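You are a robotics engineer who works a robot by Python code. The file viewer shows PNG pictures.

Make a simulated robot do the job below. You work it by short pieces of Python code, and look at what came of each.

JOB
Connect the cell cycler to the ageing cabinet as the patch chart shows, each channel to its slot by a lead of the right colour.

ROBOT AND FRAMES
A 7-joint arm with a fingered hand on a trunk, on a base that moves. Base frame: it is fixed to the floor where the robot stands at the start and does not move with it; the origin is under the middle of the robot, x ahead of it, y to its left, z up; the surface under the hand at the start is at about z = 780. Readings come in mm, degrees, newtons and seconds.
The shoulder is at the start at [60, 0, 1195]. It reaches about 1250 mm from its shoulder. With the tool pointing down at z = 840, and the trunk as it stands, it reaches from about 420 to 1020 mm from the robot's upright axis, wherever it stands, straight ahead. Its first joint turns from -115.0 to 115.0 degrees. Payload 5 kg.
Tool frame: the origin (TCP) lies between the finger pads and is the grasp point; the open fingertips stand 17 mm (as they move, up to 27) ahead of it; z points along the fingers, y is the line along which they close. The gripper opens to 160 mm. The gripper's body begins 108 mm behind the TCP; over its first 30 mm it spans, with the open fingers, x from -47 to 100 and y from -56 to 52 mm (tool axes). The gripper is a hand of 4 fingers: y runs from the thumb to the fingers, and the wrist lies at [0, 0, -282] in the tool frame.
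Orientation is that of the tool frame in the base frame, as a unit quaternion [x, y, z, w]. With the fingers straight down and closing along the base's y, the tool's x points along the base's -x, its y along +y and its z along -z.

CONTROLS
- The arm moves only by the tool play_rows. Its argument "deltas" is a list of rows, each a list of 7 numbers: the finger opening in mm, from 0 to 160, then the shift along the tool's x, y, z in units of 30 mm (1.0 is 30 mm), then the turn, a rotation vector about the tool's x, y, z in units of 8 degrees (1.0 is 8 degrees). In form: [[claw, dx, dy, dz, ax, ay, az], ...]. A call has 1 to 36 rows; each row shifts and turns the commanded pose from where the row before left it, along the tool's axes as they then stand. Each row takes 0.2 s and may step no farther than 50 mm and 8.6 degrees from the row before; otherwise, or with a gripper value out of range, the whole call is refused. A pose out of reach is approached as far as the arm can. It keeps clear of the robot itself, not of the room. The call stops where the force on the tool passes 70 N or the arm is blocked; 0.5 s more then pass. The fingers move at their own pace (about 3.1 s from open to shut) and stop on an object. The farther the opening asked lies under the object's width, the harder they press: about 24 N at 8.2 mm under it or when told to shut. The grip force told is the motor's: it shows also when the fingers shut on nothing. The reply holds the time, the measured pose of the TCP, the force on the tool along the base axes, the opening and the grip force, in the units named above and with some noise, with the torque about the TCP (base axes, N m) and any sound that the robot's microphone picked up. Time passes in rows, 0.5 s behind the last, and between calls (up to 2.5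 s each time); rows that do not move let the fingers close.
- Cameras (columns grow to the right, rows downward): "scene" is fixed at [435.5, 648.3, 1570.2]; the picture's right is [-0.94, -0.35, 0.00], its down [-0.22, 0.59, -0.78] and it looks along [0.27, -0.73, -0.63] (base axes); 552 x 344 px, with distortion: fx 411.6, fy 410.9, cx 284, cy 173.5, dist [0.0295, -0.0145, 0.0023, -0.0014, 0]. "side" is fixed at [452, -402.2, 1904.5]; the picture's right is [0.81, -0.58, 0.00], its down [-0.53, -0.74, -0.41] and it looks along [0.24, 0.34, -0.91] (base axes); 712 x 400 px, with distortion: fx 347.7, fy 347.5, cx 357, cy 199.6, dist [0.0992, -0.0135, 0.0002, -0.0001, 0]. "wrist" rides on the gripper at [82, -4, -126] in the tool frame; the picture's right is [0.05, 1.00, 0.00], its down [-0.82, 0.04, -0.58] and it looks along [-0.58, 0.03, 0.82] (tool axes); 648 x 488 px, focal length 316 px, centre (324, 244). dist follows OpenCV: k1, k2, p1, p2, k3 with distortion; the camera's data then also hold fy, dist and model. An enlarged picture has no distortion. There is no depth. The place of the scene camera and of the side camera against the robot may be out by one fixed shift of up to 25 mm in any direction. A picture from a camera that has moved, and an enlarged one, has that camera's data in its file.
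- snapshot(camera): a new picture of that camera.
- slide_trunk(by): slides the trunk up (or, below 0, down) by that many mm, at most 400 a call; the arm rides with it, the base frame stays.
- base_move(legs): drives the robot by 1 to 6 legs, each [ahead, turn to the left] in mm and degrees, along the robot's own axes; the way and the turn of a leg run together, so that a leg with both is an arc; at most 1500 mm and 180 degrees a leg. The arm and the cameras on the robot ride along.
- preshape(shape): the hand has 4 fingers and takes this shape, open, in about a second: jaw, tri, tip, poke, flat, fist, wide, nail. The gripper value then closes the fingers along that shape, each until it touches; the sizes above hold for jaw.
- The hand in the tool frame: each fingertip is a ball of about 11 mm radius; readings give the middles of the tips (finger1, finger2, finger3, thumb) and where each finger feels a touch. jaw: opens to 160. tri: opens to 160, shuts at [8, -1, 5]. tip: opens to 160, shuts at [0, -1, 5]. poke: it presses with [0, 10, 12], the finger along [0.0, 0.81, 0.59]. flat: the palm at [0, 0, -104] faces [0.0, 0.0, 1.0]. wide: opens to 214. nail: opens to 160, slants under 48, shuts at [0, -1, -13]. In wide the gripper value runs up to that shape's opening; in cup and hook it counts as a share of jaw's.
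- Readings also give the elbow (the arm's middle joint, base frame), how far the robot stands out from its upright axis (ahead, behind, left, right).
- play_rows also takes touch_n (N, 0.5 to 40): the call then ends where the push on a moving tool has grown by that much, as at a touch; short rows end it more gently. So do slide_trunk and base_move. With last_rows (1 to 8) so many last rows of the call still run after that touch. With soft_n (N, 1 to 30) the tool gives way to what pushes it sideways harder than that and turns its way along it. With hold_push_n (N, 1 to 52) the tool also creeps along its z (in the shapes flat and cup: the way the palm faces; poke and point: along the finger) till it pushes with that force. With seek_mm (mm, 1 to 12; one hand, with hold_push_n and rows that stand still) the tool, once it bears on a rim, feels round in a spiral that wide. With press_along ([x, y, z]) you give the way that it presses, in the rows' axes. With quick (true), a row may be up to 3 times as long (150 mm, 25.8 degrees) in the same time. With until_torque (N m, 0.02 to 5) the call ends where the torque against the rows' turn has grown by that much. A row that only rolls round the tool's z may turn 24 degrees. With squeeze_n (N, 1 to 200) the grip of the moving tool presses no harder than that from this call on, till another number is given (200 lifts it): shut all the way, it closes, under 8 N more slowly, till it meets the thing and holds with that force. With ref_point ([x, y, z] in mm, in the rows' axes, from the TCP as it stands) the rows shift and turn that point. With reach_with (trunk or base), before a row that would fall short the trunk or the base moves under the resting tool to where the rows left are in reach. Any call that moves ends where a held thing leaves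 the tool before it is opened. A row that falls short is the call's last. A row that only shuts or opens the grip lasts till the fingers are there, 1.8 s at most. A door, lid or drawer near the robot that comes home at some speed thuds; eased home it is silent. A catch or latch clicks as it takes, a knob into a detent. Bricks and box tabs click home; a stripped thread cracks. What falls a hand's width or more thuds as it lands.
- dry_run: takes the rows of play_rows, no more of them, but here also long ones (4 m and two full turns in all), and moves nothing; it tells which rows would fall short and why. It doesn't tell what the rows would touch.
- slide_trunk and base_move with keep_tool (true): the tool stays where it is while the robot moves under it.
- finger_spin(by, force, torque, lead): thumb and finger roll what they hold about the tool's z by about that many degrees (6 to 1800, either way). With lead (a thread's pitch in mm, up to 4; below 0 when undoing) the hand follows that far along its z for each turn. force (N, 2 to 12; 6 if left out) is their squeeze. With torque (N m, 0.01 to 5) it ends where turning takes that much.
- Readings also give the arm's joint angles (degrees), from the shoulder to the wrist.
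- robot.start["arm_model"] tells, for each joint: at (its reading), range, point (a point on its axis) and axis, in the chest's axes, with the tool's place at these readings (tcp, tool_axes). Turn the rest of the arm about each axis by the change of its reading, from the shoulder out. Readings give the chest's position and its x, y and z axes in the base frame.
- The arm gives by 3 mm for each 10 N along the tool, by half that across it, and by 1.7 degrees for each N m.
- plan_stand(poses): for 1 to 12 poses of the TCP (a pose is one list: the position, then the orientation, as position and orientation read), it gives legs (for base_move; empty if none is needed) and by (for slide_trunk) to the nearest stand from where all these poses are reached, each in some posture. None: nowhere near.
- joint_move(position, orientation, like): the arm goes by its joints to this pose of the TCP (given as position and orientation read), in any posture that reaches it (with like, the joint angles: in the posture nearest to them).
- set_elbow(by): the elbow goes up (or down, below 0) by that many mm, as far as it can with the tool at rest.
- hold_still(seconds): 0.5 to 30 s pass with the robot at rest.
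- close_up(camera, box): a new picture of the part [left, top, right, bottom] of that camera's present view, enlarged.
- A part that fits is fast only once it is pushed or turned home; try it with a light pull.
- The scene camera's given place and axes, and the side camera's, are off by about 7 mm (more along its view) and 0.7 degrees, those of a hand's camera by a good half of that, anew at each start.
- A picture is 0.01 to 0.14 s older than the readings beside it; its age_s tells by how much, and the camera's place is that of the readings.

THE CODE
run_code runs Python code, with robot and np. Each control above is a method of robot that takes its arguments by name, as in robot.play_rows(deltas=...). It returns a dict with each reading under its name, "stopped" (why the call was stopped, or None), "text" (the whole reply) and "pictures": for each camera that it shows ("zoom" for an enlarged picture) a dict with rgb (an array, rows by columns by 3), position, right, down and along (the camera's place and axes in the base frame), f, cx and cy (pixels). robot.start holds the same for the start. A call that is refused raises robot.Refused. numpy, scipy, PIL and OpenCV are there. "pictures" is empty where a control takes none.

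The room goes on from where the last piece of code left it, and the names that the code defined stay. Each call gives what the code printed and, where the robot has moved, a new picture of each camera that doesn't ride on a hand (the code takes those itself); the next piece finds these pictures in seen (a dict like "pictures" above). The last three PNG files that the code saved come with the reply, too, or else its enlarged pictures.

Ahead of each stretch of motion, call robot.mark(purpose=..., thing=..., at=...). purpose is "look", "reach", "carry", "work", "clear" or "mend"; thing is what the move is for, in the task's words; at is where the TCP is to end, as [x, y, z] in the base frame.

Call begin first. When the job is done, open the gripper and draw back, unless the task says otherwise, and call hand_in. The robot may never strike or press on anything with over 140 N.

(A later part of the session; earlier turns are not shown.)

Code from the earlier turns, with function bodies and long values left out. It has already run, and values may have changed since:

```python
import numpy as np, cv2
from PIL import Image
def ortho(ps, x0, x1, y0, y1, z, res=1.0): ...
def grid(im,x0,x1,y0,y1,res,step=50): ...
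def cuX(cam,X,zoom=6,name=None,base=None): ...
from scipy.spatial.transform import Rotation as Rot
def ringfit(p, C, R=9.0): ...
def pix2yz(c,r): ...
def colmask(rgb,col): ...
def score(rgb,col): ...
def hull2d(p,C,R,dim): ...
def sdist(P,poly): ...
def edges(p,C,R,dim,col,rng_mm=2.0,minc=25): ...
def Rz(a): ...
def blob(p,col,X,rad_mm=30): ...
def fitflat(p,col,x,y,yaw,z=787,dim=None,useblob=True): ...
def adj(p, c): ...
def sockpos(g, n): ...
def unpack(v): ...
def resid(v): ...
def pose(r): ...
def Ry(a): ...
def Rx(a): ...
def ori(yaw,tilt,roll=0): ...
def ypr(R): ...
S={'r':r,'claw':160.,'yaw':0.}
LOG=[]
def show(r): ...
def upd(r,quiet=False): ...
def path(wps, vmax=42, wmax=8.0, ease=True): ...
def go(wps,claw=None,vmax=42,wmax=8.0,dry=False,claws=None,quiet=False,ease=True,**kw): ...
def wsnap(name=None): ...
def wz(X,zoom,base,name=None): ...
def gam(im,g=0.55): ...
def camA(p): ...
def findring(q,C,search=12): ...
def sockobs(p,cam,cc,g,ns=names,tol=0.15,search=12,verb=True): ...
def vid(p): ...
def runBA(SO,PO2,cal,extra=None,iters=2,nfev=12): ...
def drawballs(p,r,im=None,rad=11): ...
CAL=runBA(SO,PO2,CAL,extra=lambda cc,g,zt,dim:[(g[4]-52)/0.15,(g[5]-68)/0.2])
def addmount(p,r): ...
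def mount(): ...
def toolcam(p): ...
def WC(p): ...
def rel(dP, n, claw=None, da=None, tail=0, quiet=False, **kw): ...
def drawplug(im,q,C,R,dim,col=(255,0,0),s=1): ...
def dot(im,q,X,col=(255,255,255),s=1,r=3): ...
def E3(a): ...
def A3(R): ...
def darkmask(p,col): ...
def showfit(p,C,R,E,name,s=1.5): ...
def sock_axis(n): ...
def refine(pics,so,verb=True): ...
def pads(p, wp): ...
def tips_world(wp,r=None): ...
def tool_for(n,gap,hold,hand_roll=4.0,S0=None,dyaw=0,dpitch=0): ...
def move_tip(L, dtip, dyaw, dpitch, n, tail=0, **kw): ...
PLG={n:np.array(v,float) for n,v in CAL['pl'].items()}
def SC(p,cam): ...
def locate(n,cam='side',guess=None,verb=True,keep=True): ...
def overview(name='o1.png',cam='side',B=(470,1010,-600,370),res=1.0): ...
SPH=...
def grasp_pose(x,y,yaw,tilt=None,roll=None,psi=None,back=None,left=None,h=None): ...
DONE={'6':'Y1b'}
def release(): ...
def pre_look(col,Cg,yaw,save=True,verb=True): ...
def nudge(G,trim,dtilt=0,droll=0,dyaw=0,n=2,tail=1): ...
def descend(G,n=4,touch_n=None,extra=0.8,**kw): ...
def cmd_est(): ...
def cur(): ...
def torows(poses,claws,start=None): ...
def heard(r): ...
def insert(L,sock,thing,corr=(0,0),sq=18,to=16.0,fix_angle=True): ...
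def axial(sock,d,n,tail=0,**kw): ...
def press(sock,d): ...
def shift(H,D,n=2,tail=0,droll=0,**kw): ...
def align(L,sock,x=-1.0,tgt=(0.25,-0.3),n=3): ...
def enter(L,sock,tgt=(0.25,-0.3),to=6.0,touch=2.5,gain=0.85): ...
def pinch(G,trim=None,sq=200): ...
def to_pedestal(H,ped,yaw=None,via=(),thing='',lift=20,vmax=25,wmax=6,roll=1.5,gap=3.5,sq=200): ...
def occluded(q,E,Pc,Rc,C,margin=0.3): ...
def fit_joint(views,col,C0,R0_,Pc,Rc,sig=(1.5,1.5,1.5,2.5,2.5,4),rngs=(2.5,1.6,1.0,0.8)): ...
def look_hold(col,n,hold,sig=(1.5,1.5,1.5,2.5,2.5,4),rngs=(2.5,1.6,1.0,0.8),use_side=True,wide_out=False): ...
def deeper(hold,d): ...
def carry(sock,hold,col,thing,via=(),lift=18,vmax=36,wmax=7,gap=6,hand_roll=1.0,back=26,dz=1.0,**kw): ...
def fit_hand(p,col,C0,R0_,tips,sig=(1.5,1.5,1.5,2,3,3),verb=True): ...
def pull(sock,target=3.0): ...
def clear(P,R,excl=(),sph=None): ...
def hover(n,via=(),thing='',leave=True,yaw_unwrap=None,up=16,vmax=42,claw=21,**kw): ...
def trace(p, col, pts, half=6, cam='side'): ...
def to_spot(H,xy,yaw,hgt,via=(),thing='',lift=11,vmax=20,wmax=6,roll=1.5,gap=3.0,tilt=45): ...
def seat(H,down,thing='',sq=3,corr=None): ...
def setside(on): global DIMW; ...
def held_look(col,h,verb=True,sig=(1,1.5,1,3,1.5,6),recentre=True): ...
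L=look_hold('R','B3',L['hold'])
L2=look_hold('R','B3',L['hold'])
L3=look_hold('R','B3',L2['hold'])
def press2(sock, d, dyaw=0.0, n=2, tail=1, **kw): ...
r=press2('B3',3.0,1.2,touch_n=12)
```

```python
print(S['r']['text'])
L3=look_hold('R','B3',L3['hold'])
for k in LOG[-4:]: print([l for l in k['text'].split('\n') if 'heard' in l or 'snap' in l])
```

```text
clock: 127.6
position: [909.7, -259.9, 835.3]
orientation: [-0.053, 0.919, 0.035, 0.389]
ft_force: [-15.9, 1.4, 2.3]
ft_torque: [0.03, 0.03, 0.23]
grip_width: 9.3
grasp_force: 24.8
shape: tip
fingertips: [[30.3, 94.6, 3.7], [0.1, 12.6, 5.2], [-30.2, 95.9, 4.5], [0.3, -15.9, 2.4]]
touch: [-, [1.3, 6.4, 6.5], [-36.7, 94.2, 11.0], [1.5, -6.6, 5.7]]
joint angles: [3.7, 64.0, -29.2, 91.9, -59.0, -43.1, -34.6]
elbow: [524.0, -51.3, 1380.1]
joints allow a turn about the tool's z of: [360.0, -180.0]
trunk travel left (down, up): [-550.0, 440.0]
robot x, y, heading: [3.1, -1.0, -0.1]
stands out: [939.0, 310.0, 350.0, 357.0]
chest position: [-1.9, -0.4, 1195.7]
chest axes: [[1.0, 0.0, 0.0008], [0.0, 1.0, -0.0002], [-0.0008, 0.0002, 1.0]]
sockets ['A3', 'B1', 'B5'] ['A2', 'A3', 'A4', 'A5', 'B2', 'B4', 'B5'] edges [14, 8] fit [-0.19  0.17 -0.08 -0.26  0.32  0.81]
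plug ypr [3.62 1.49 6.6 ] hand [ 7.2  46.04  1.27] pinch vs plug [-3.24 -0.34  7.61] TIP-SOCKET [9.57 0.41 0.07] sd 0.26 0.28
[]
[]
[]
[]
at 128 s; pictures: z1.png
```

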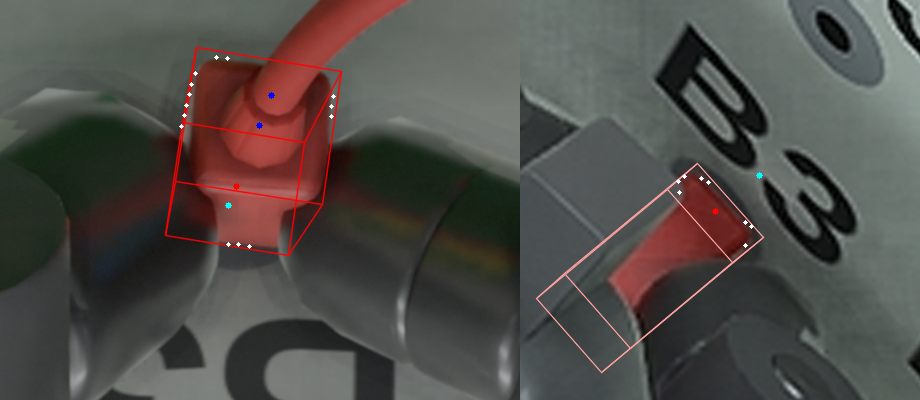

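```python
for i,k in enumerate(LOG):
    h=[l for l in k['text'].split('\n') if l.startswith('heard')]
    if h:
        print('---',i,h)
        if 'snap' in str(h):
            for j in range(i-3,min(i+3,len(LOG))):
                q=LOG[j]; print('   ',q['clock'],q['position'],q['ft_force'],q['ft_torque'],q.get('mean force'),q['grip_width'],q['stopped'],q.get('touch'))
for q in LOG[-4:]: print('   ',q['clock'],q['position'],q['ft_force'],q['ft_torque'],q.get('mean force'),q['grip_width'],q['stopped'])
b=L3['b']; im=cv2.resize(b['rgb'],None,fx=1.5,fy=1.5,interpolation=cv2.INTER_CUBIC); Image.fromarray(im).save('z1.png')
p=cuX('scene',sockpos(CAL['g'],'B3')+[-10,0,0],6,base=SC(robot.start['pictures']['scene'],'scene')); Image.fromarray(p['rgb']).save('z2.png')
```

```text
--- 24 ['heard: snap']
    33.0 [887.1, 167.3, 833.8] [-0.4, 1.0, -0.8] [-0.02, 0.01, 0.02] None 11.5 None [None, [2.5, 7.1, 5.9], None, [1.4, -6.0, 5.8]]
    34.2 [890.9, 164.8, 834.4] [-1.0, 0.0, -0.4] [-0.01, -0.02, -0.01] None 9.8 None [None, [1.4, 7.4, 6.7], None, [1.1, -5.5, 6.4]]
    36.4 [899.3, 163.9, 835.6] [0.8, 2.3, -0.2] [0.04, -0.04, 0.06] None 9.9 stopped in row 9: the force on the tool changed by as much as was asked; the commanded pose now lies on the row's line, as far along as the tool got [None, [0.9, 7.5, 7.0], None, [2.2, -6.4, 5.4]]
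    38.6 [906.8, 164.4, 835.4] [-9.2, 0.8, 1.0] [0.02, 0.07, 0.01] [-9.77, 0.83, 1.25] 10.6 None [None, [1.8, 6.8, 7.7], None, [2.1, -4.9, 4.7]]
    40.0 [904.5, 164.9, 833.4] [0.1, 1.1, 1.4] [0.02, -0.03, 0.03] [-0.33, 1.34, 0.67] 9.6 None [None, [2.3, 7.3, 6.9], None, [1.6, -5.0, 5.9]]
    41.1 [904.0, 165.3, 833.3] [4.2, 0.0, 0.5] [-0.01, -0.07, 0.01] [4.08, 0.96, -0.08] 8.8 None [None, [1.5, 7.0, 8.0], None, [1.9, -6.4, 6.1]]
--- 56 ['heard: snap']
    85.1 [889.2, -38.3, 830.0] [-0.4, 0.5, -0.7] [0.01, -0.01, -0.02] None 3.8 None [None, [-0.4, 5.9, 5.1], None, [-0.3, -6.7, 3.3]]
    86.2 [894.4, -42.9, 828.0] [-1.0, 0.5, 0.5] [0.0, -0.01, 0.0] None 3.9 None [None, [0.0, 5.7, 5.5], None, [-0.6, -7.6, 4.3]]
    87.9 [901.2, -43.1, 828.1] [-1.9, 0.6, 0.3] [-0.03, 0.05, -0.02] None 4.1 None [None, [0.8, 5.1, 5.3], None, [0.7, -7.9, 3.8]]
    89.4 [906.6, -42.4, 828.4] [-11.5, 1.5, 0.0] [0.03, 0.08, 0.03] None 4.4 None [None, [-0.4, 6.2, 5.1], None, [-0.6, -6.1, 4.5]]
    90.9 [905.7, -42.2, 827.1] [3.3, 1.3, 1.6] [0.0, -0.08, -0.05] [3.65, 0.78, 1.37] 4.2 None [None, [0.2, 5.6, 4.7], None, [-0.2, -8.6, 4.1]]
    92.8 [905.8, -42.2, 826.9] [0.2, -0.6, -0.7] [0.01, -0.03, 0.01] [-0.04, 0.14, 0.43] 20.3 None None
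    122.0 [895.4, -257.4, 834.6] [-0.7, 0.6, 0.3] [0.0, 0.01, 0.01] None 8.4 None
    123.9 [901.1, -258.1, 834.6] [-3.5, 0.8, 0.7] [0.02, 0.02, 0.03] None 8.8 None
    126.5 [908.0, -257.5, 833.8] [-12.4, 1.0, 2.9] [0.03, -0.02, 0.3] None 9.2 None
    127.6 [909.7, -259.9, 835.3] [-15.9, 1.4, 2.3] [0.03, 0.03, 0.23] None 9.3 None
at 128 s; pictures: z1.png, z2.png
```

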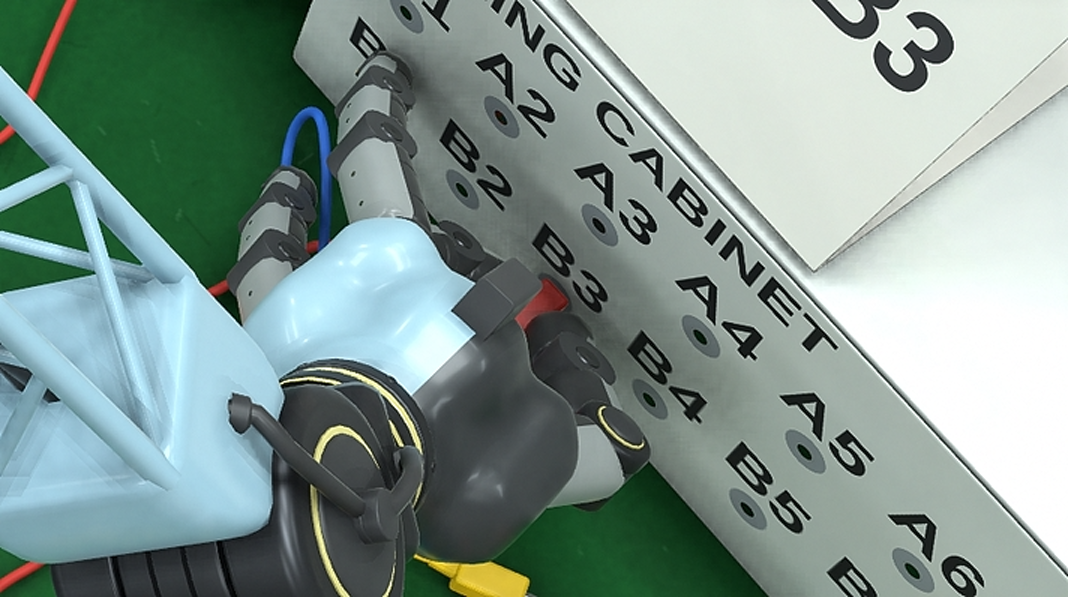

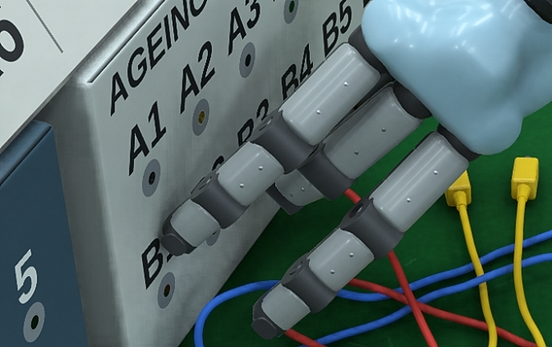

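```python
def push(D,n=2,tail=1,dyaw=0.0,**kw):
    P,R,a=cur(); pin=P+R@[0,-1.2,5]; ps=[]
    for i in range(n):
        k=(i+1)/n; Rk=Rz(dyaw*k)@R; ps.append((pin+np.array(D,float)*k-Rk@[0,-1.2,5],Rk))
    ps+=[ps[-1]]*tail
    r=upd(robot.play_rows(deltas=torows(ps,[S['claw']]*len(ps),(P,R)),**kw)); print(heard(r),r.get('mean force'),r.get('touch')); return r
r=push([2.5,1.3,-0.2],n=2,tail=1,touch_n=10)
L3=look_hold('R','B3',L3['hold'])
```

```text
t 128.4 P [ 910.2 -259.8  835.2] ypr [ 6.97 45.96  1.16] F [-22.1, 0.4, 2.2] M [0.07, 0.03, 0.32] w 9.8 g 23.6 stop None
[] None [None, [0.4, 6.5, 5.5], [-36.4, 95.5, 10.1], [2.0, -6.8, 6.1]]
sockets ['A3', 'B1', 'B5'] ['A2', 'A3', 'A4', 'A5', 'B2', 'B4', 'B5'] edges [13, 7] fit [-0.52  0.15  0.14 -0.5  -0.2  -0.35]
plug ypr [3.14 1.47 6.27] hand [ 7.23 45.92  1.3 ] pinch vs plug [-2.69 -0.56  7.48] TIP-SOCKET [9.46 0.45 0.19] sd 0.28 0.27
at 128 s; pictures: scene, side, z1.png
```

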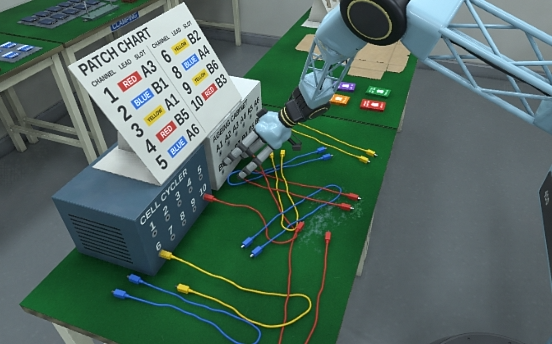

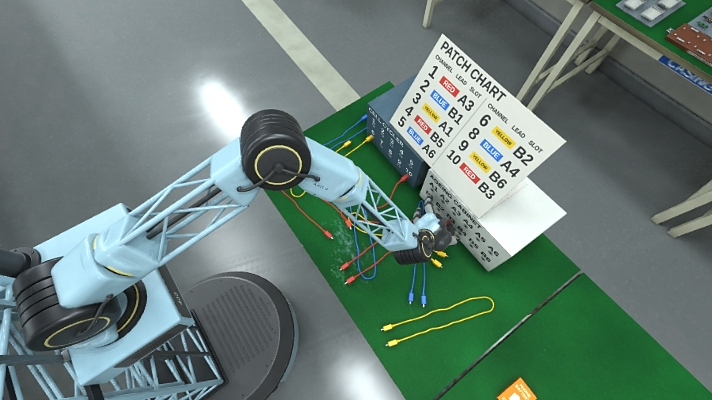

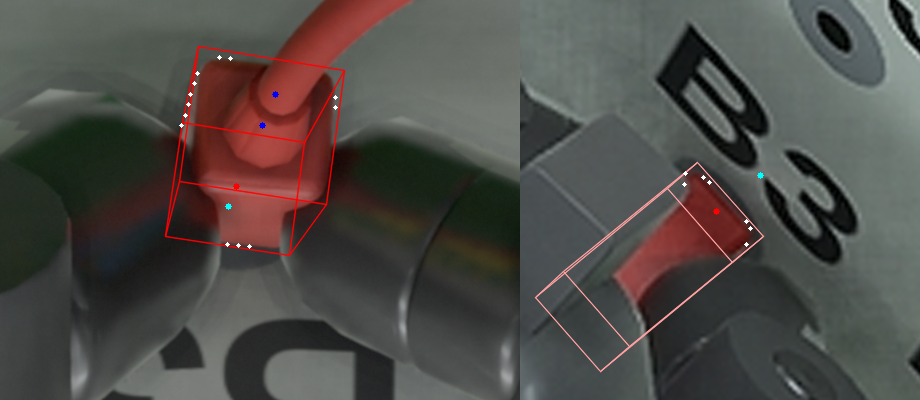

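```python
print(pull('B3',3.5))
L4=look_hold('R','B3',L3['hold'])
```

```text
t 129.5 P [ 909.1 -256.6  834.8] ypr [ 6.91 46.32  1.29] F [6.7, -1.2, -0.7] M [0.0, -0.07, -0.06] w 7.9 g 24.1 stop None
[] [5.07, -2.69, -0.57] [None, [2.1, 5.9, 7.6], [-36.5, 94.1, 12.3], [1.9, -7.6, 6.5]]
5.07
sockets ['A2', 'A3', 'B1', 'B5'] ['A2', 'A3', 'A4', 'A5', 'B2', 'B4', 'B5'] edges [15, 11] fit [ 2.07 -1.2  -0.48 -1.87 -1.66  0.01]
plug ypr [ 0.66 -0.45  6.21] hand [ 6.81 46.39  1.24] pinch vs plug [-4.54  0.49  8.1 ] TIP-SOCKET [9.45 0.58 0.04] sd 0.33 0.30
at 130 s; pictures: scene, side, z1.png
```

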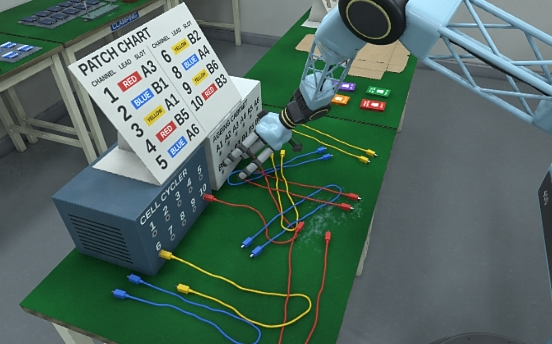

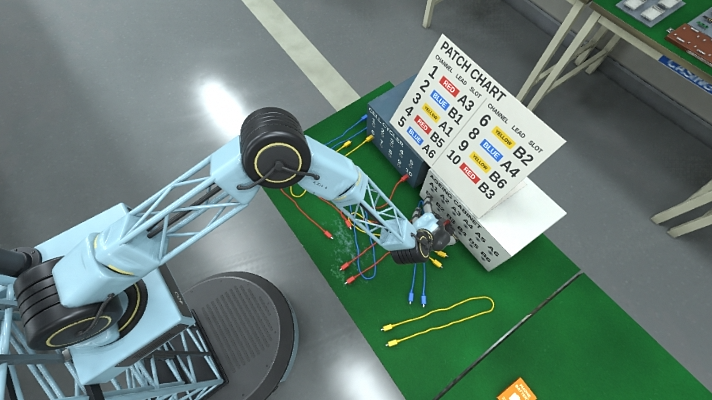

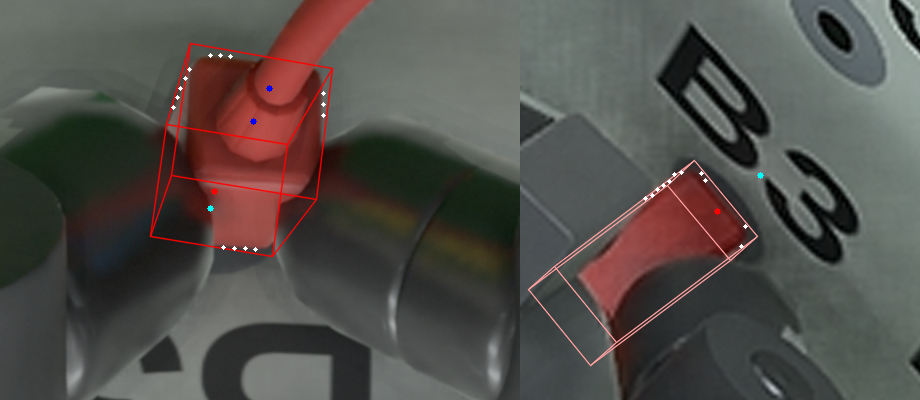

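```python
r=push([0,-1.0,-0.2],n=1,tail=3)
L4=look_hold('R','B3',L4['hold'])
rr=robot.snapshot(camera='wrist'); print(rr['text'][:600])
```

```text
t 130.4 P [ 907.5 -256.3  832.8] ypr [ 6.91 46.32  1.29] F [4.5, -0.2, 0.7] M [0.0, -0.04, 0.0] w 8.0 g 23.8 stop None
[] [3.99, 0.04, 0.69] [None, [2.1, 6.2, 7.3], None, [1.2, -6.8, 7.9]]
sockets ['A2', 'A3', 'B1', 'B5'] ['A2', 'A3', 'A4', 'A5', 'B2', 'B4', 'B5'] edges [14, 13] fit [ 0.1   0.24  0.11  0.76 -0.53 -0.02]
plug ypr [ 1.42 -1.13  6.24] hand [ 6.87 46.45  1.28] pinch vs plug [-4.57  0.31  8.03] TIP-SOCKET [9.53 0.5  0.06] sd 0.31 0.29
taken
at 130 s; pictures: scene, side, z1.png
```

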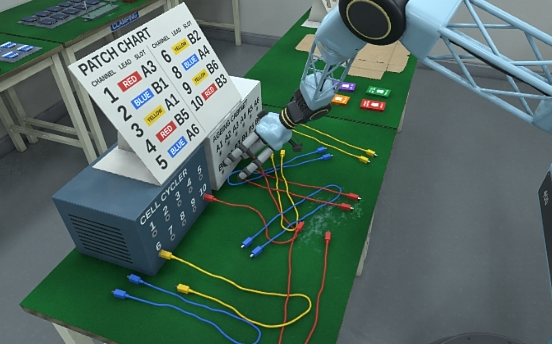

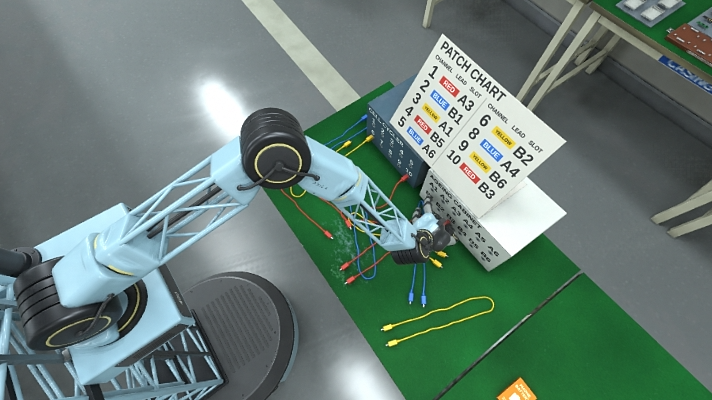

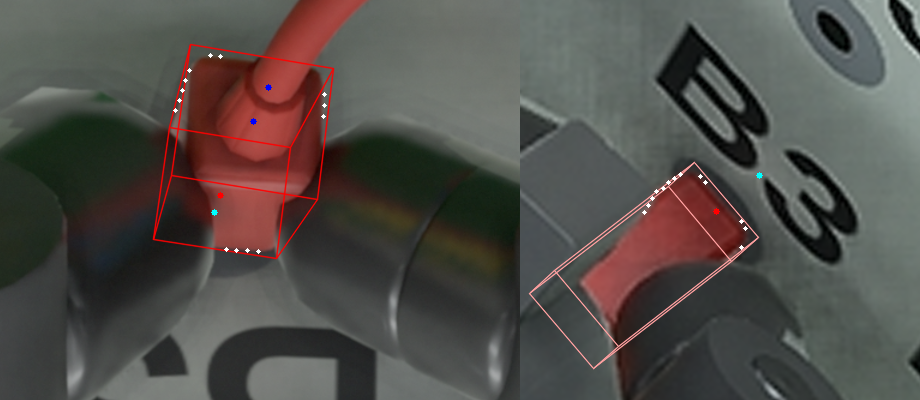

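```python
release(); DONE['B3']='R2b'; PLG.pop('R2b',None)
im1=overview('o1.png','side'); im2=overview('o2.png','scene')
for n in list(PLG):
    try: locate(n,keep=False)
    except Exception as e: print(n,'err',e)
```

```text
t 132.3 P [ 907.5 -256.5  832.8] ypr [ 6.91 46.32  1.29] F [-0.5, 0.9, -0.3] M [0.0, 0.03, -0.01] w 20.9 g 0.1 stop None
Bl1a not found
Bl1b not found
Y1a side [843.46 212.63   3.13] moved [ 0.38 -0.26  1.49] n 58 res 0.22
R1a not found
R1b side [579.8  -49.16 -78.91] moved [-0.04 -0.14  0.22] n 54 res 0.15
Bl2a not found
Bl2b not found
Y2a side [ 849.   -324.72  -61.35] moved [ 0.35 -0.35 -0.47] n 52 res 0.24
Y2b side [ 815.55 -339.93  -76.39] moved [ 0.17 -0.2  -0.32] n 58 res 0.27
R3a side [ 564.32 -172.06  182.09] moved [-0.09 -0.02  1.11] n 55 res 0.13
R3b side [ 554.03 -219.05  177.82] moved [ 0.01 -0.03  0.62] n 52 res 0.12
Bl3a side [ 704.28 -402.15 -129.37] moved [ 0.   -0.   -0.16] n 56 res 0.1
Bl3b side [ 677.66 -372.66 -136.05] moved [ 0.06 -0.01  0.18] n 53 res 0.09
Y3a side [ 563.68 -399.99  161.88] moved [ 0.1  -0.06  0.02] n 54 res 0.19
Y3b side [ 550.05 -441.84  161.74] moved [ 0.23 -0.06 -0.08] n 54 res 0.13
at 132 s; pictures: scene, side, o1.png, o2.png
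```

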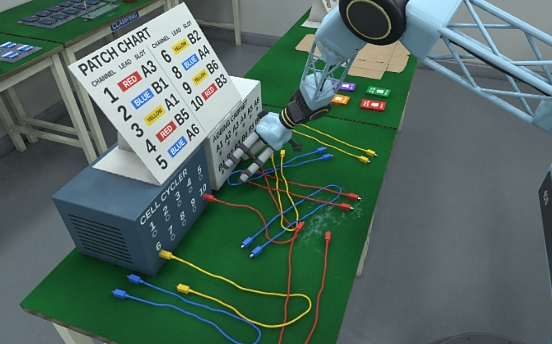

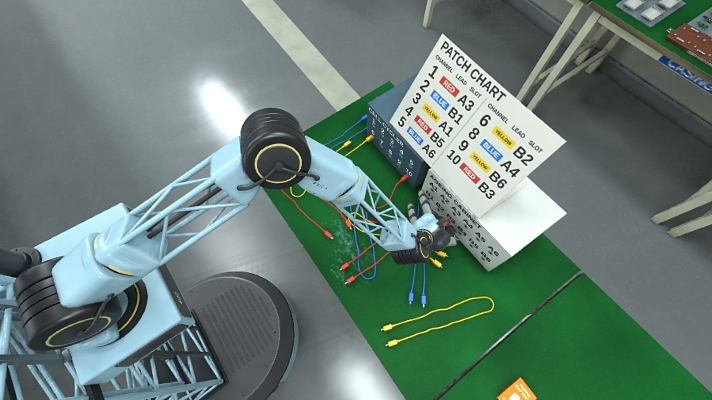

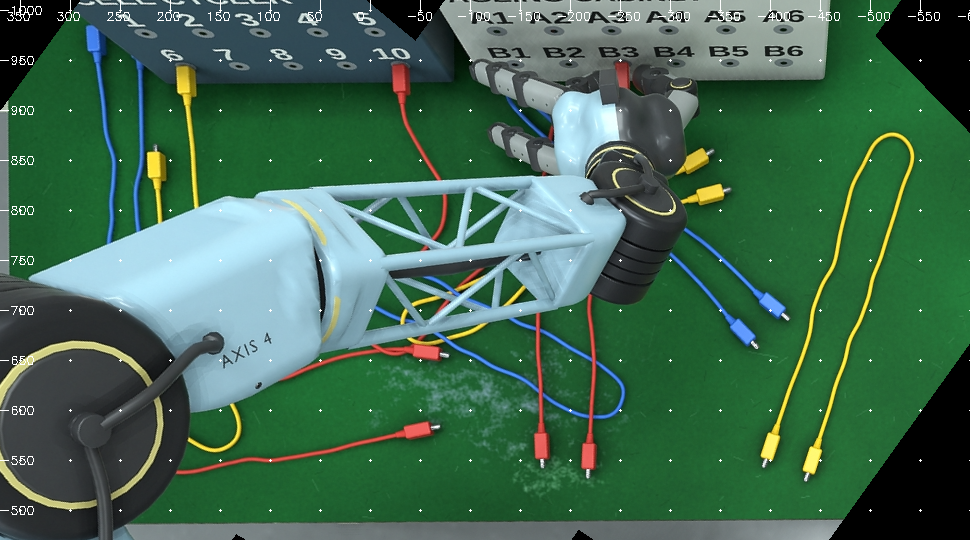

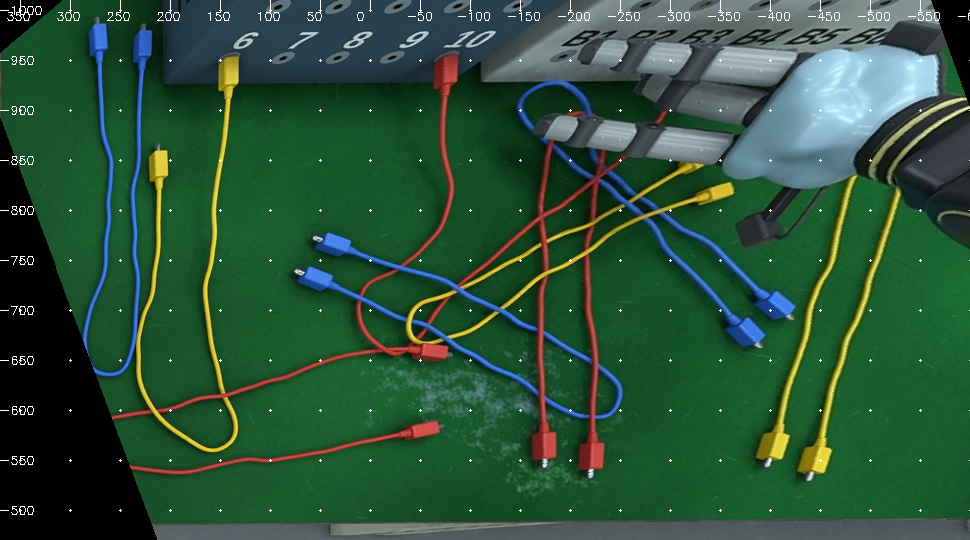

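```python
bs=SC(robot.start['pictures']['scene'],'scene')
ims=[cuX('scene',[x,y,783],6,base=bs)['rgb'] for x,y in ((690,-50),(640,-190),(790,-215),(600,170))]
ims=[cv2.resize(i,None,fx=1.3,fy=1.3,interpolation=cv2.INTER_CUBIC) for i in ims]
Image.fromarray(np.vstack([np.hstack(ims[:2]),np.hstack(ims[2:])])).save('z1.png')
bd=SC(robot.start['pictures']['side'],'side')
ims=[cuX('side',[x,y,783],6,base=bd)['rgb'] for x,y in ((640,-150),(800,-330))]
Image.fromarray(np.hstack(ims)).save('z2.png')
```

```text
at 132 s; pictures: z1.png, z2.png
```

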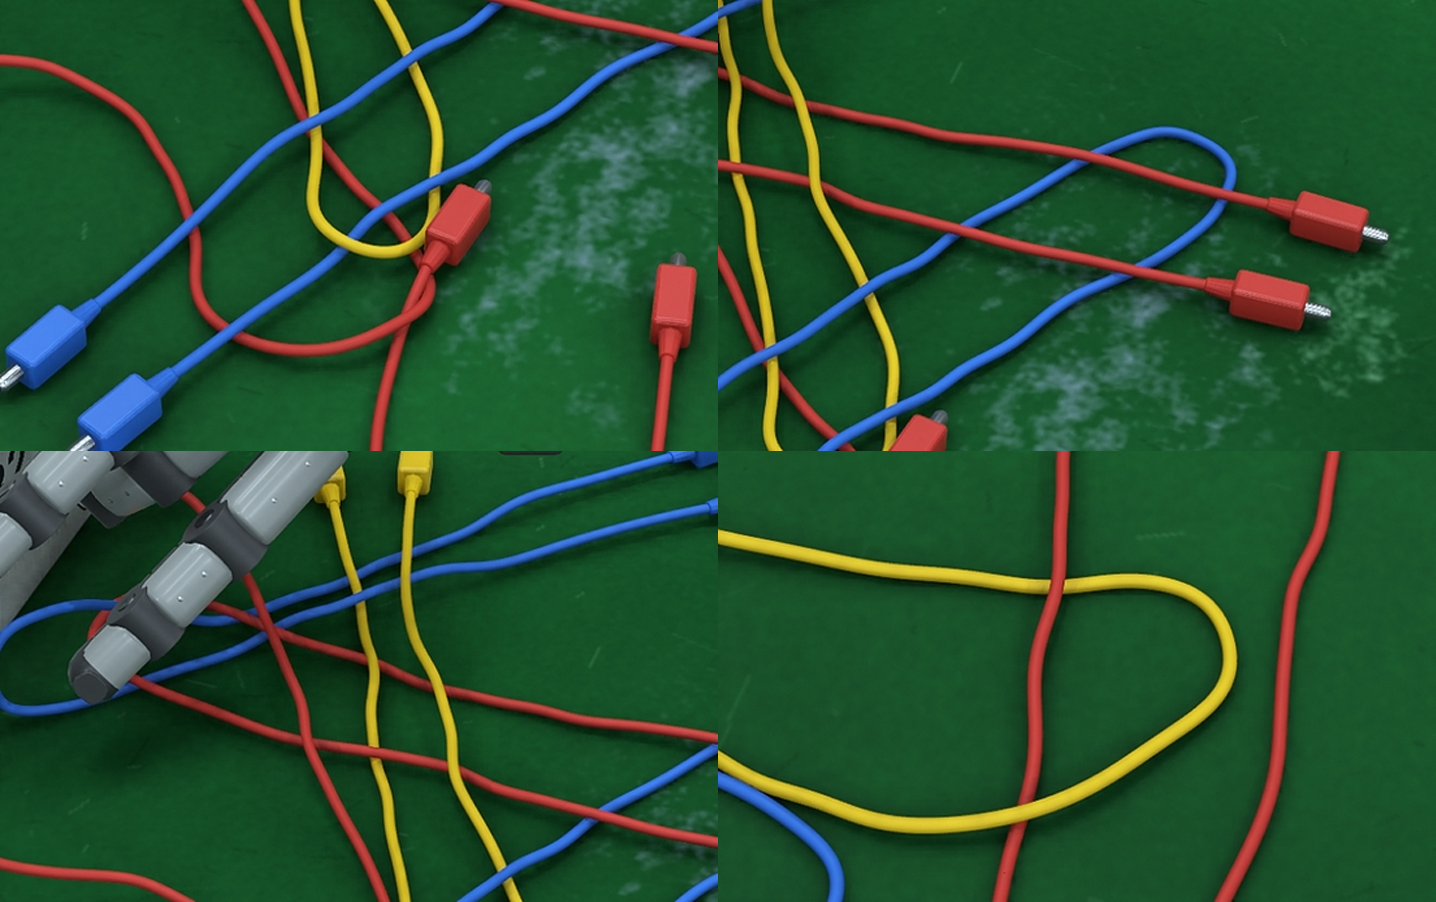

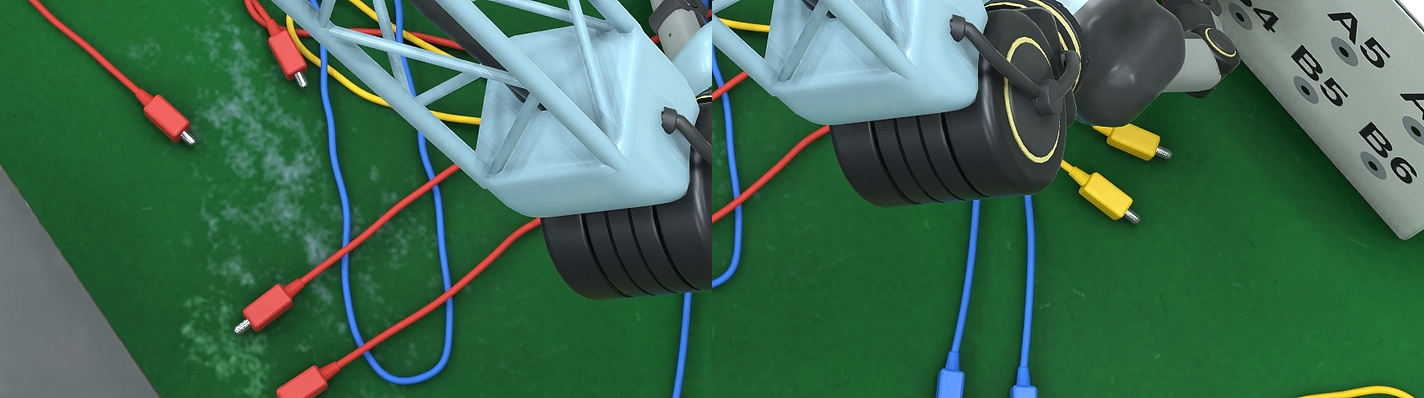

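```python
np.set_printoptions(suppress=True,precision=2,linewidth=150)
print(SPH)
for n in ['Y2a','Y2b']: locate(n,verb=False)
for n in ['Y2b','Y2a']:
    for psi in (4,15,20,25,28,32,36):
        for back in (0,):
            P_,a_=grasp_pose(*PLG[n],psi=psi,back=back,left=0,h=15); print(n,psi,round(a_[0]),clear(P_,ori(*a_),[n]))
for n in ['Bl2a','Bl2b','Bl3a','Bl3b','R3a','R3b','Y3a','Y3b','Y1a','R1b']:
    P_,a_=grasp_pose(*PLG[n],psi=4); print(n,clear(P_,ori(*a_),[n]))
```

```text
[[   0.   -23.     4.    13. ]
 [   0.   -41.   -22.    17. ]
 [   0.   -68.   -58.    20. ]
 [   0.    21.     6.    11. ]
 [   0.    38.   -16.    15. ]
 [   0.    62.   -50.    17. ]
 [  30.   124.   -14.    11. ]
 [ -30.   124.   -14.    11. ]
 [  36.9  136.   -11.     2. ]
 [ -36.9  136.   -11.     2. ]
 [  30.   110.   -36.    15. ]
 [ -30.   110.   -36.    15. ]
 [  30.    88.   -66.    17. ]
 [ -30.    88.   -66.    17. ]
 [  85.    -4.  -122.    20. ]]
Y2b 4 -72 [(-11.0, 'cabinet', 7), (-2.7, 'Y2a', 3), (-1.1, 'B3', 10)]
Y2b 15 -61 [(-10.6, 'cabinet', 7), (-3.3, 'Y2a', 3), (6.1, 'B3', 10)]
Y2b 20 -56 [(-5.6, 'cabinet', 7), (-3.2, 'Y2a', 3), (1.6, 'B3', 7)]
Y2b 25 -51 [(-7.7, 'B3', 7), (-3.1, 'Y2a', 3), (-2.0, 'cabinet', 9)]
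Y2b 28 -48 [(-11.0, 'B3', 7), (-2.9, 'Y2a', 3), (-0.4, 'cabinet', 9)]
Y2b 32 -44 [(-11.0, 'B3', 7), (-4.5, 'B3', 7), (-2.5, 'Y2a', 3)]
Y2b 36 -40 [(-9.5, 'B3', 7), (-5.2, 'B3', 7), (-2.1, 'Y2a', 3)]
Y2a 4 -57 [(-15.0, 'cabinet', 11), (-4.0, 'Y2b', 0), (-2.8, 'B3', 5)]
Y2a 15 -46 [(-11.0, 'cabinet', 7), (-2.5, 'Y2b', 0), (2.9, 'B3', 11)]
Y2a 20 -41 [(-11.0, 'cabinet', 7), (-1.5, 'Y2b', 0), (6.0, 'B3', 7)]
Y2a 25 -36 [(-10.7, 'cabinet', 7), (-0.5, 'Y2b', 0), (10.9, 'B3', 11)]
Y2a 28 -33 [(-5.6, 'cabinet', 7), (0.2, 'Y2b', 0), (13.4, 'B3', 11)]
Y2a 32 -29 [(-1.4, 'cabinet', 9), (1.2, 'Y2b', 0), (17.1, 'B3', 11)]
Y2a 36 -25 [(2.3, 'Y2b', 0), (6.7, 'cabinet', 9), (21.8, 'B3', 11)]
Bl2a [(-3.6, 'Bl2b', 3), (24.0, 'R1a', 10), (58.8, 'R1b', 10)]
Bl2b [(-0.7, 'Bl2a', 0), (29.3, 'R1a', 12), (47.5, 'R1b', 12)]
Bl3a [(0.2, 'Bl3b', 0), (32.3, 'Y2b', 12), (47.2, 'Y2a', 14)]
Bl3b [(-3.6, 'Bl3a', 3), (22.9, 'Y2b', 12), (52.9, 'Y2a', 12)]
R3a [(6.2, 'R3b', 3), (47.7, 'R1b', 2), (51.2, 'R1a', 2)]
R3b [(4.8, 'R3a', 1), (43.8, 'Y3a', 7), (52.9, 'Bl3b', 10)]
Y3a [(1.8, 'Y3b', 3), (21.0, 'Bl3a', 14), (44.2, 'Bl3b', 2)]
Y3b [(5.0, 'Y3a', 0), (49.5, 'Bl3b', 2), (51.2, 'Bl3a', 14)]
Y1a [(49.7, '6', 0), (56.3, '6', 0), (77.5, 'cycler', 0)]
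R1b [(3.4, 'R1a', 4), (22.0, 'Bl2b', 8), (48.6, 'Bl2a', 8)]
at 132 s; pictures: 507_zoom.png, 508_zoom.png
```

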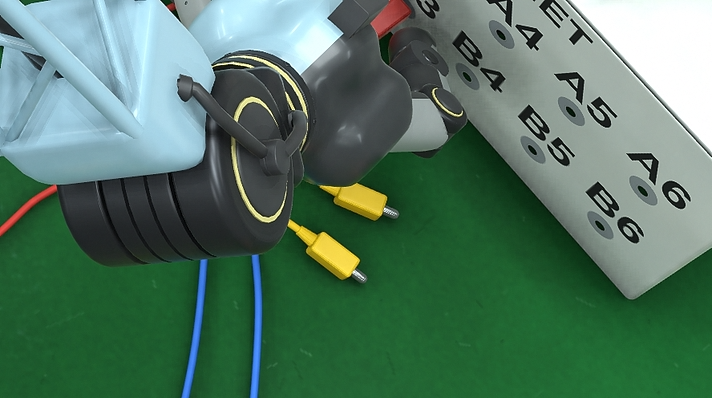

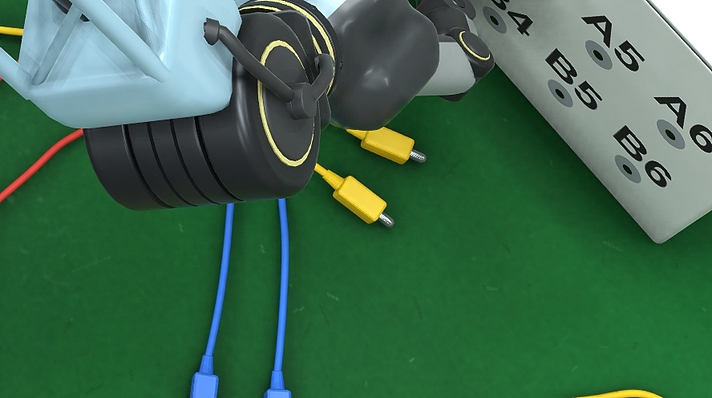

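```python
for yw in range(-120,-10,10):
    row=[]
    for y in (-330,-345,-360):
        xs=[x for x in range(770,860,2) if clear(*(lambda t:(t[0],ori(*t[1])))(grasp_pose(x,y,yw,psi=5)),['Y2a','Y2b'])[0][0]>2]
        row.append(max(xs) if xs else None)
    print(yw,row)
seenw=set()
for k in LOG:
    w=round(k['grip_width'])
    if w>24 and w not in seenw: seenw.add(w); print(k['clock'],k.get('shape'),k['grip_width'],k['fingertips'])
bd=SC(robot.start['pictures']['side'],'side'); bs=SC(robot.start['pictures']['scene'],'scene')
ps=[cuX('scene',[790,-320,783],6,base=bs)]; B=(700,900,-440,-200)
i1=grid(ortho([SC(p,'scene') for p in ps],*B,783,0.4),*B,0.4)
ps=[cuX('side',[790,-350,783],6,base=bd)]
i2=grid(ortho([SC(p,'side') for p in ps],*B,783,0.4),*B,0.4)
Image.fromarray(np.hstack([i1,i2])).save('z1.png')
```

```text
-120 [780, 780, 780]
-110 [776, 778, 778]
-100 [774, 782, 782]
-90 [784, 784, 784]
-80 [788, 788, 788]
-70 [782, 794, 794]
-60 [774, 780, 806]
-50 [804, 788, 792]
-40 [838, 820, 804]
-30 [858, 858, 830]
-20 [858, 858, 858]
4.4 nail 26.3 [[30.1, 124.6, -14.7], [-0.7, 23.4, -10.9], [-30.8, 124.5, -15.6], [0.1, -26.1, -13.5]]
5.3 tip 158.8 [[30.1, 124.6, -14.7], [0.1, 88.3, 6.0], [-30.8, 124.5, -15.6], [-0.2, -87.4, 5.5]]
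8.2 tip 28.0 [[29.7, 124.2, -13.2], [0.2, 19.5, 4.4], [-29.5, 124.6, -13.6], [-0.6, -28.4, 4.0]]
at 132 s; pictures: z1.png
```

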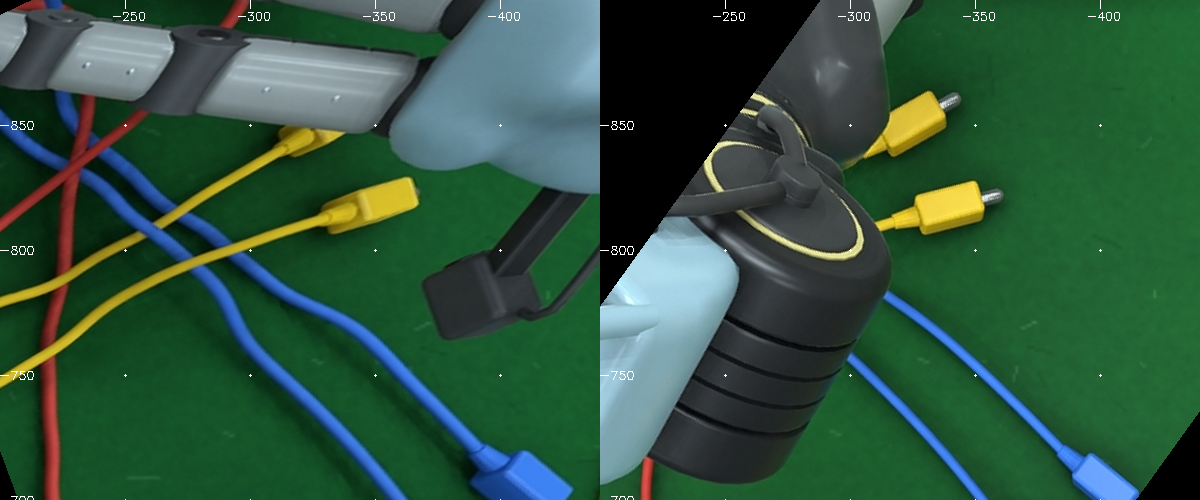

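```python
def jaw_pose(x,y,yaw,h=13.3,back=0.0,left=0.0,psi=0.0):
    R=ori(yaw+psi,0,0); c=np.array([x,y,CAL['zt']+h])+Rz(yaw)@[-back,left,0]
    return c-R@np.array([0,-1.0,5.5]),np.array([yaw+psi,0,0])
P,R,a=cur()
w1=[[*(P+[-28,0,24]),*a],[850,-264,882,0,40,0]]
print(go(w1,dry=True))
Pg,ag=jaw_pose(*PLG['Y2b'],back=-2,left=-1.0,psi=3)
print(Pg,ag,robot.plan_stand(poses=[[*map(float,Pg),*map(float,Rot.from_matrix(ori(*ag)).as_quat())]]))
r=go(w1)
r=upd(robot.preshape(shape='jaw')); S['claw']=160; print(r['fingertips'])
w2=[[820,-330,862,-55,12,0],[*(Pg+[0,0,18]),*ag]]
print(go(w2,dry=True,wmax=7))
```

```text
('every row is in reach\nfingertips at the last pose, as now bent (base frame): [[817.0, -142.0, 873.0], [852.0, -244.0, 877.0], [863.0, -142.0, 911.0], [851.0, -288.0, 879.0]]', 5)
[ 816.05 -341.83  799.94] [-73.43   0.     0.  ] {'stopped': None, 'text': 'legs: [[75.0, 0.0]]\nby: 0.0', 'legs': [[75.0, 0.0]], 'by': 0.0, 'pictures': {}}
t 133.8 P [ 848.1 -265.7  881.1] ypr [ 0.32 40.24 -0.12] F [0.1, -0.9, -1.4] M [0.05, 0.02, 0.01] w 20.5 g 0.0 stop None
t 134.7 P [ 848.1 -265.7  881.1] ypr [ 0.18 39.99 -0.19] F [-0.1, 0.3, -0.8] M [-0.02, 0.02, 0.01] w 159.9 g 0.1 stop None
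[[30.3, 90.7, 6.0], [0.4, 85.8, 8.1], [-29.6, 88.9, 9.2], [-0.1, -88.0, 5.5]]
('every row is in reach\nfingertips at the last pose, as now bent (base frame): [[895.0, -287.0, 813.0], [898.0, -317.0, 811.0], [910.0, -345.0, 810.0], [731.0, -366.0, 813.0]]', 14)
at 135 s; pictures: scene, side
```

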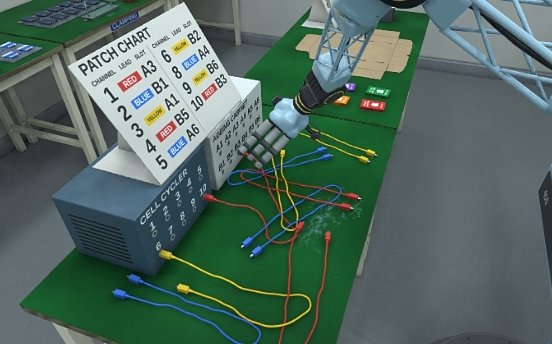

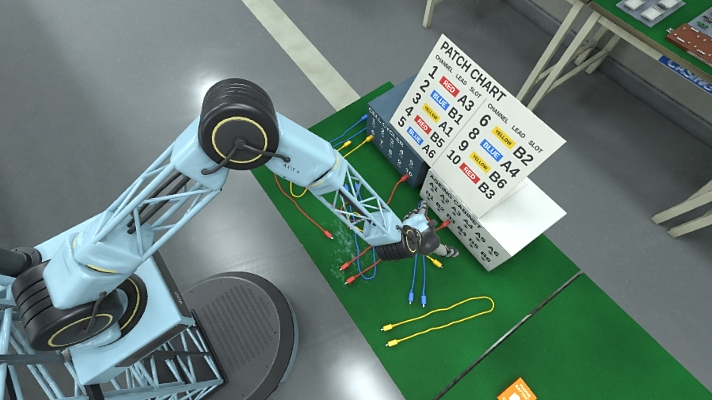

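```python
def reach(Pt,at):
    P,R,a=cur(); rows=torows([(np.array(Pt,float),ori(*at))],[21],(P,R))
    return robot.dry_run(deltas=rows)['text']
for nm,(x,y,yw) in dict(Y2b=PLG['Y2b'],Y2a=PLG['Y2a'],s1=(850,5,10),s2=(825,-405,-15)).items():
    Pq,aq=jaw_pose(x,y,yw); print(nm,reach(Pq,aq)[:300])
```

```text
Y2b every row is in reach
fingertips at the last pose, as now bent (base frame): [[898.0, -289.0, 795.0], [900.0, -319.0, 793.0], [910.0, -347.0, 792.0], [731.0, -359.0, 795.0]]
Y2a every row is in reach
fingertips at the last pose, as now bent (base frame): [[915.0, -254.0, 795.0], [925.0, -283.0, 793.0], [942.0, -307.0, 792.0], [772.0, -366.0, 795.0]]
s1 every row is in reach
fingertips at the last pose, as now bent (base frame): [[805.0, 91.0, 796.0], [836.0, 91.0, 794.0], [865.0, 99.0, 793.0], [866.0, -80.0, 795.0]]
s2 every row is in reach
fingertips at the last pose, as now bent (base frame): [[820.0, -308.0, 795.0], [847.0, -320.0, 793.0], [877.0, -325.0, 792.0], [802.0, -488.0, 794.0]]
at 135 s; pictures: scene, side
```

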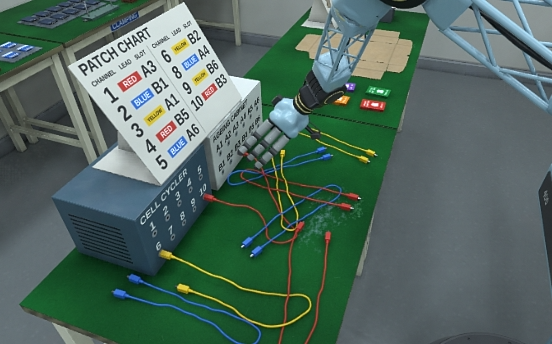

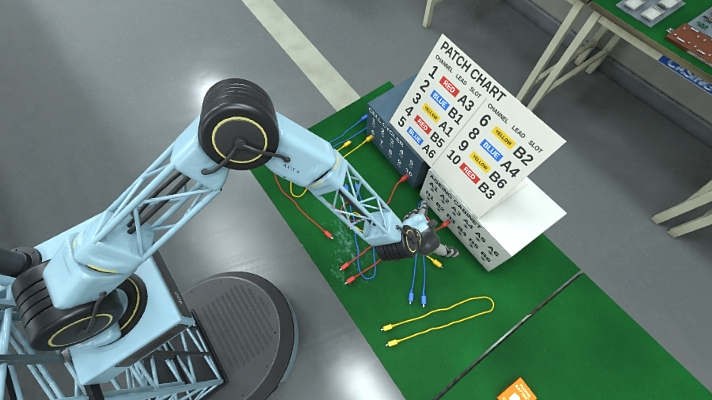

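```python
robot.mark(purpose='reach',thing='yellow lead Y2, plug lying by the cabinet',at=[float(x) for x in Pg])
r=go(w2,claw=20,wmax=7); print(r['fingertips'])
G=pre_look('Y',[*PLG['Y2b'][:2],CAL['zt']+5.5],PLG['Y2b'][2]); wsnap('z2.png')
```

```text
t 138.1 P [ 816.6 -341.4  820.3] ypr [-73.58  -0.32   0.05] F [-0.4, -0.1, -0.7] M [0.02, 0.0, 0.03] w 20.7 g 0.0 stop None
[[30.4, 17.0, 4.5], [0.7, 16.7, 4.3], [-30.0, 16.4, 4.7], [0.2, -18.7, 1.9]]
pinch vs plug centre (along, left, up) [ 2.96 -0.88 24.77] ball height 31.1 psi -0.4 tilt, roll [-0.36  0.  ] n 52 C [ 815.27 -338.5   788.62]
at 138 s; pictures: scene, side, z1.png, z2.png
```

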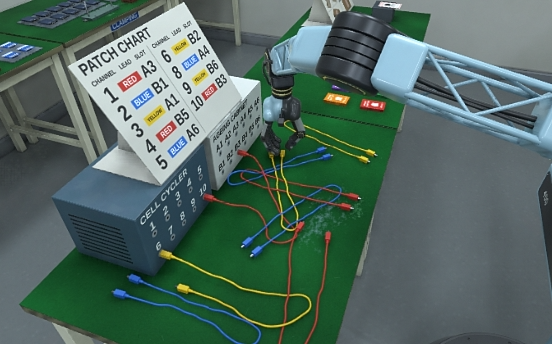

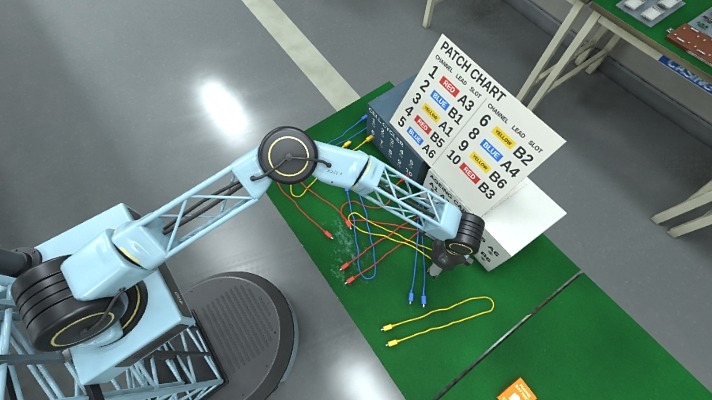

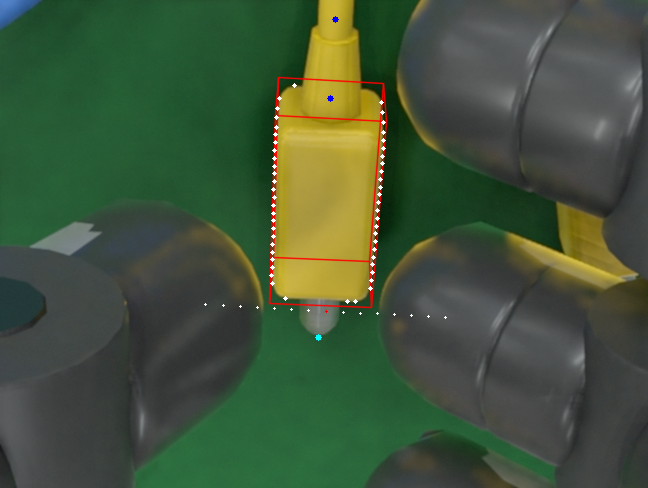

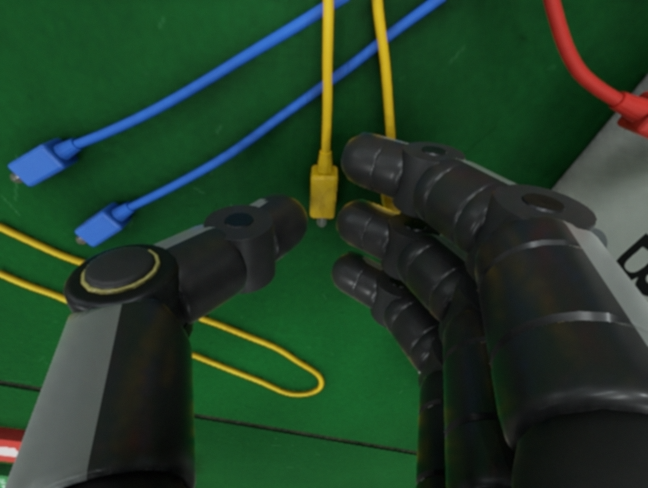

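```python
D=G['Rp']@np.array([3.5,-3.0,0]); D[2]=799.3-G['Pc'][2]
Pc,Rc=G['Pc'],G['Rc']; ps=[(Pc+D*[min(1,z/0.3),min(1,z/0.3),z],Rc) for z in (0.15,0.4,0.65,0.85,1)]
r=upd(robot.play_rows(deltas=torows(ps,[26]*5,(Pc,Rc)),touch_n=5)); S['claw']=26; print(r['fingertips'],r.get('touch'))
G=pre_look('Y',[*PLG['Y2b'][:2],CAL['zt']+5.5],PLG['Y2b'][2]); wsnap('z2.png')
```

```text
t 139.4 P [ 813.4 -346.4  798.7] ypr [-73.58  -0.32   0.05] F [-0.3, -0.3, 2.1] M [0.03, -0.03, 0.03] w 26.0 g 0.1 stop None
[[30.3, 24.6, 5.9], [0.0, 23.1, 5.6], [-29.9, 24.2, 6.6], [-0.5, -25.1, 4.2]] [None, [2.4, 37.4, 6.6], None, None]
pinch vs plug centre (along, left, up) [ 5.33 -5.15  7.01] ball height 13.4 psi -0.1 tilt, roll [-0.22 -0.  ] n 53 C [ 814.6  -339.33  786.96]
at 139 s; pictures: scene, side, z1.png, z2.png
```

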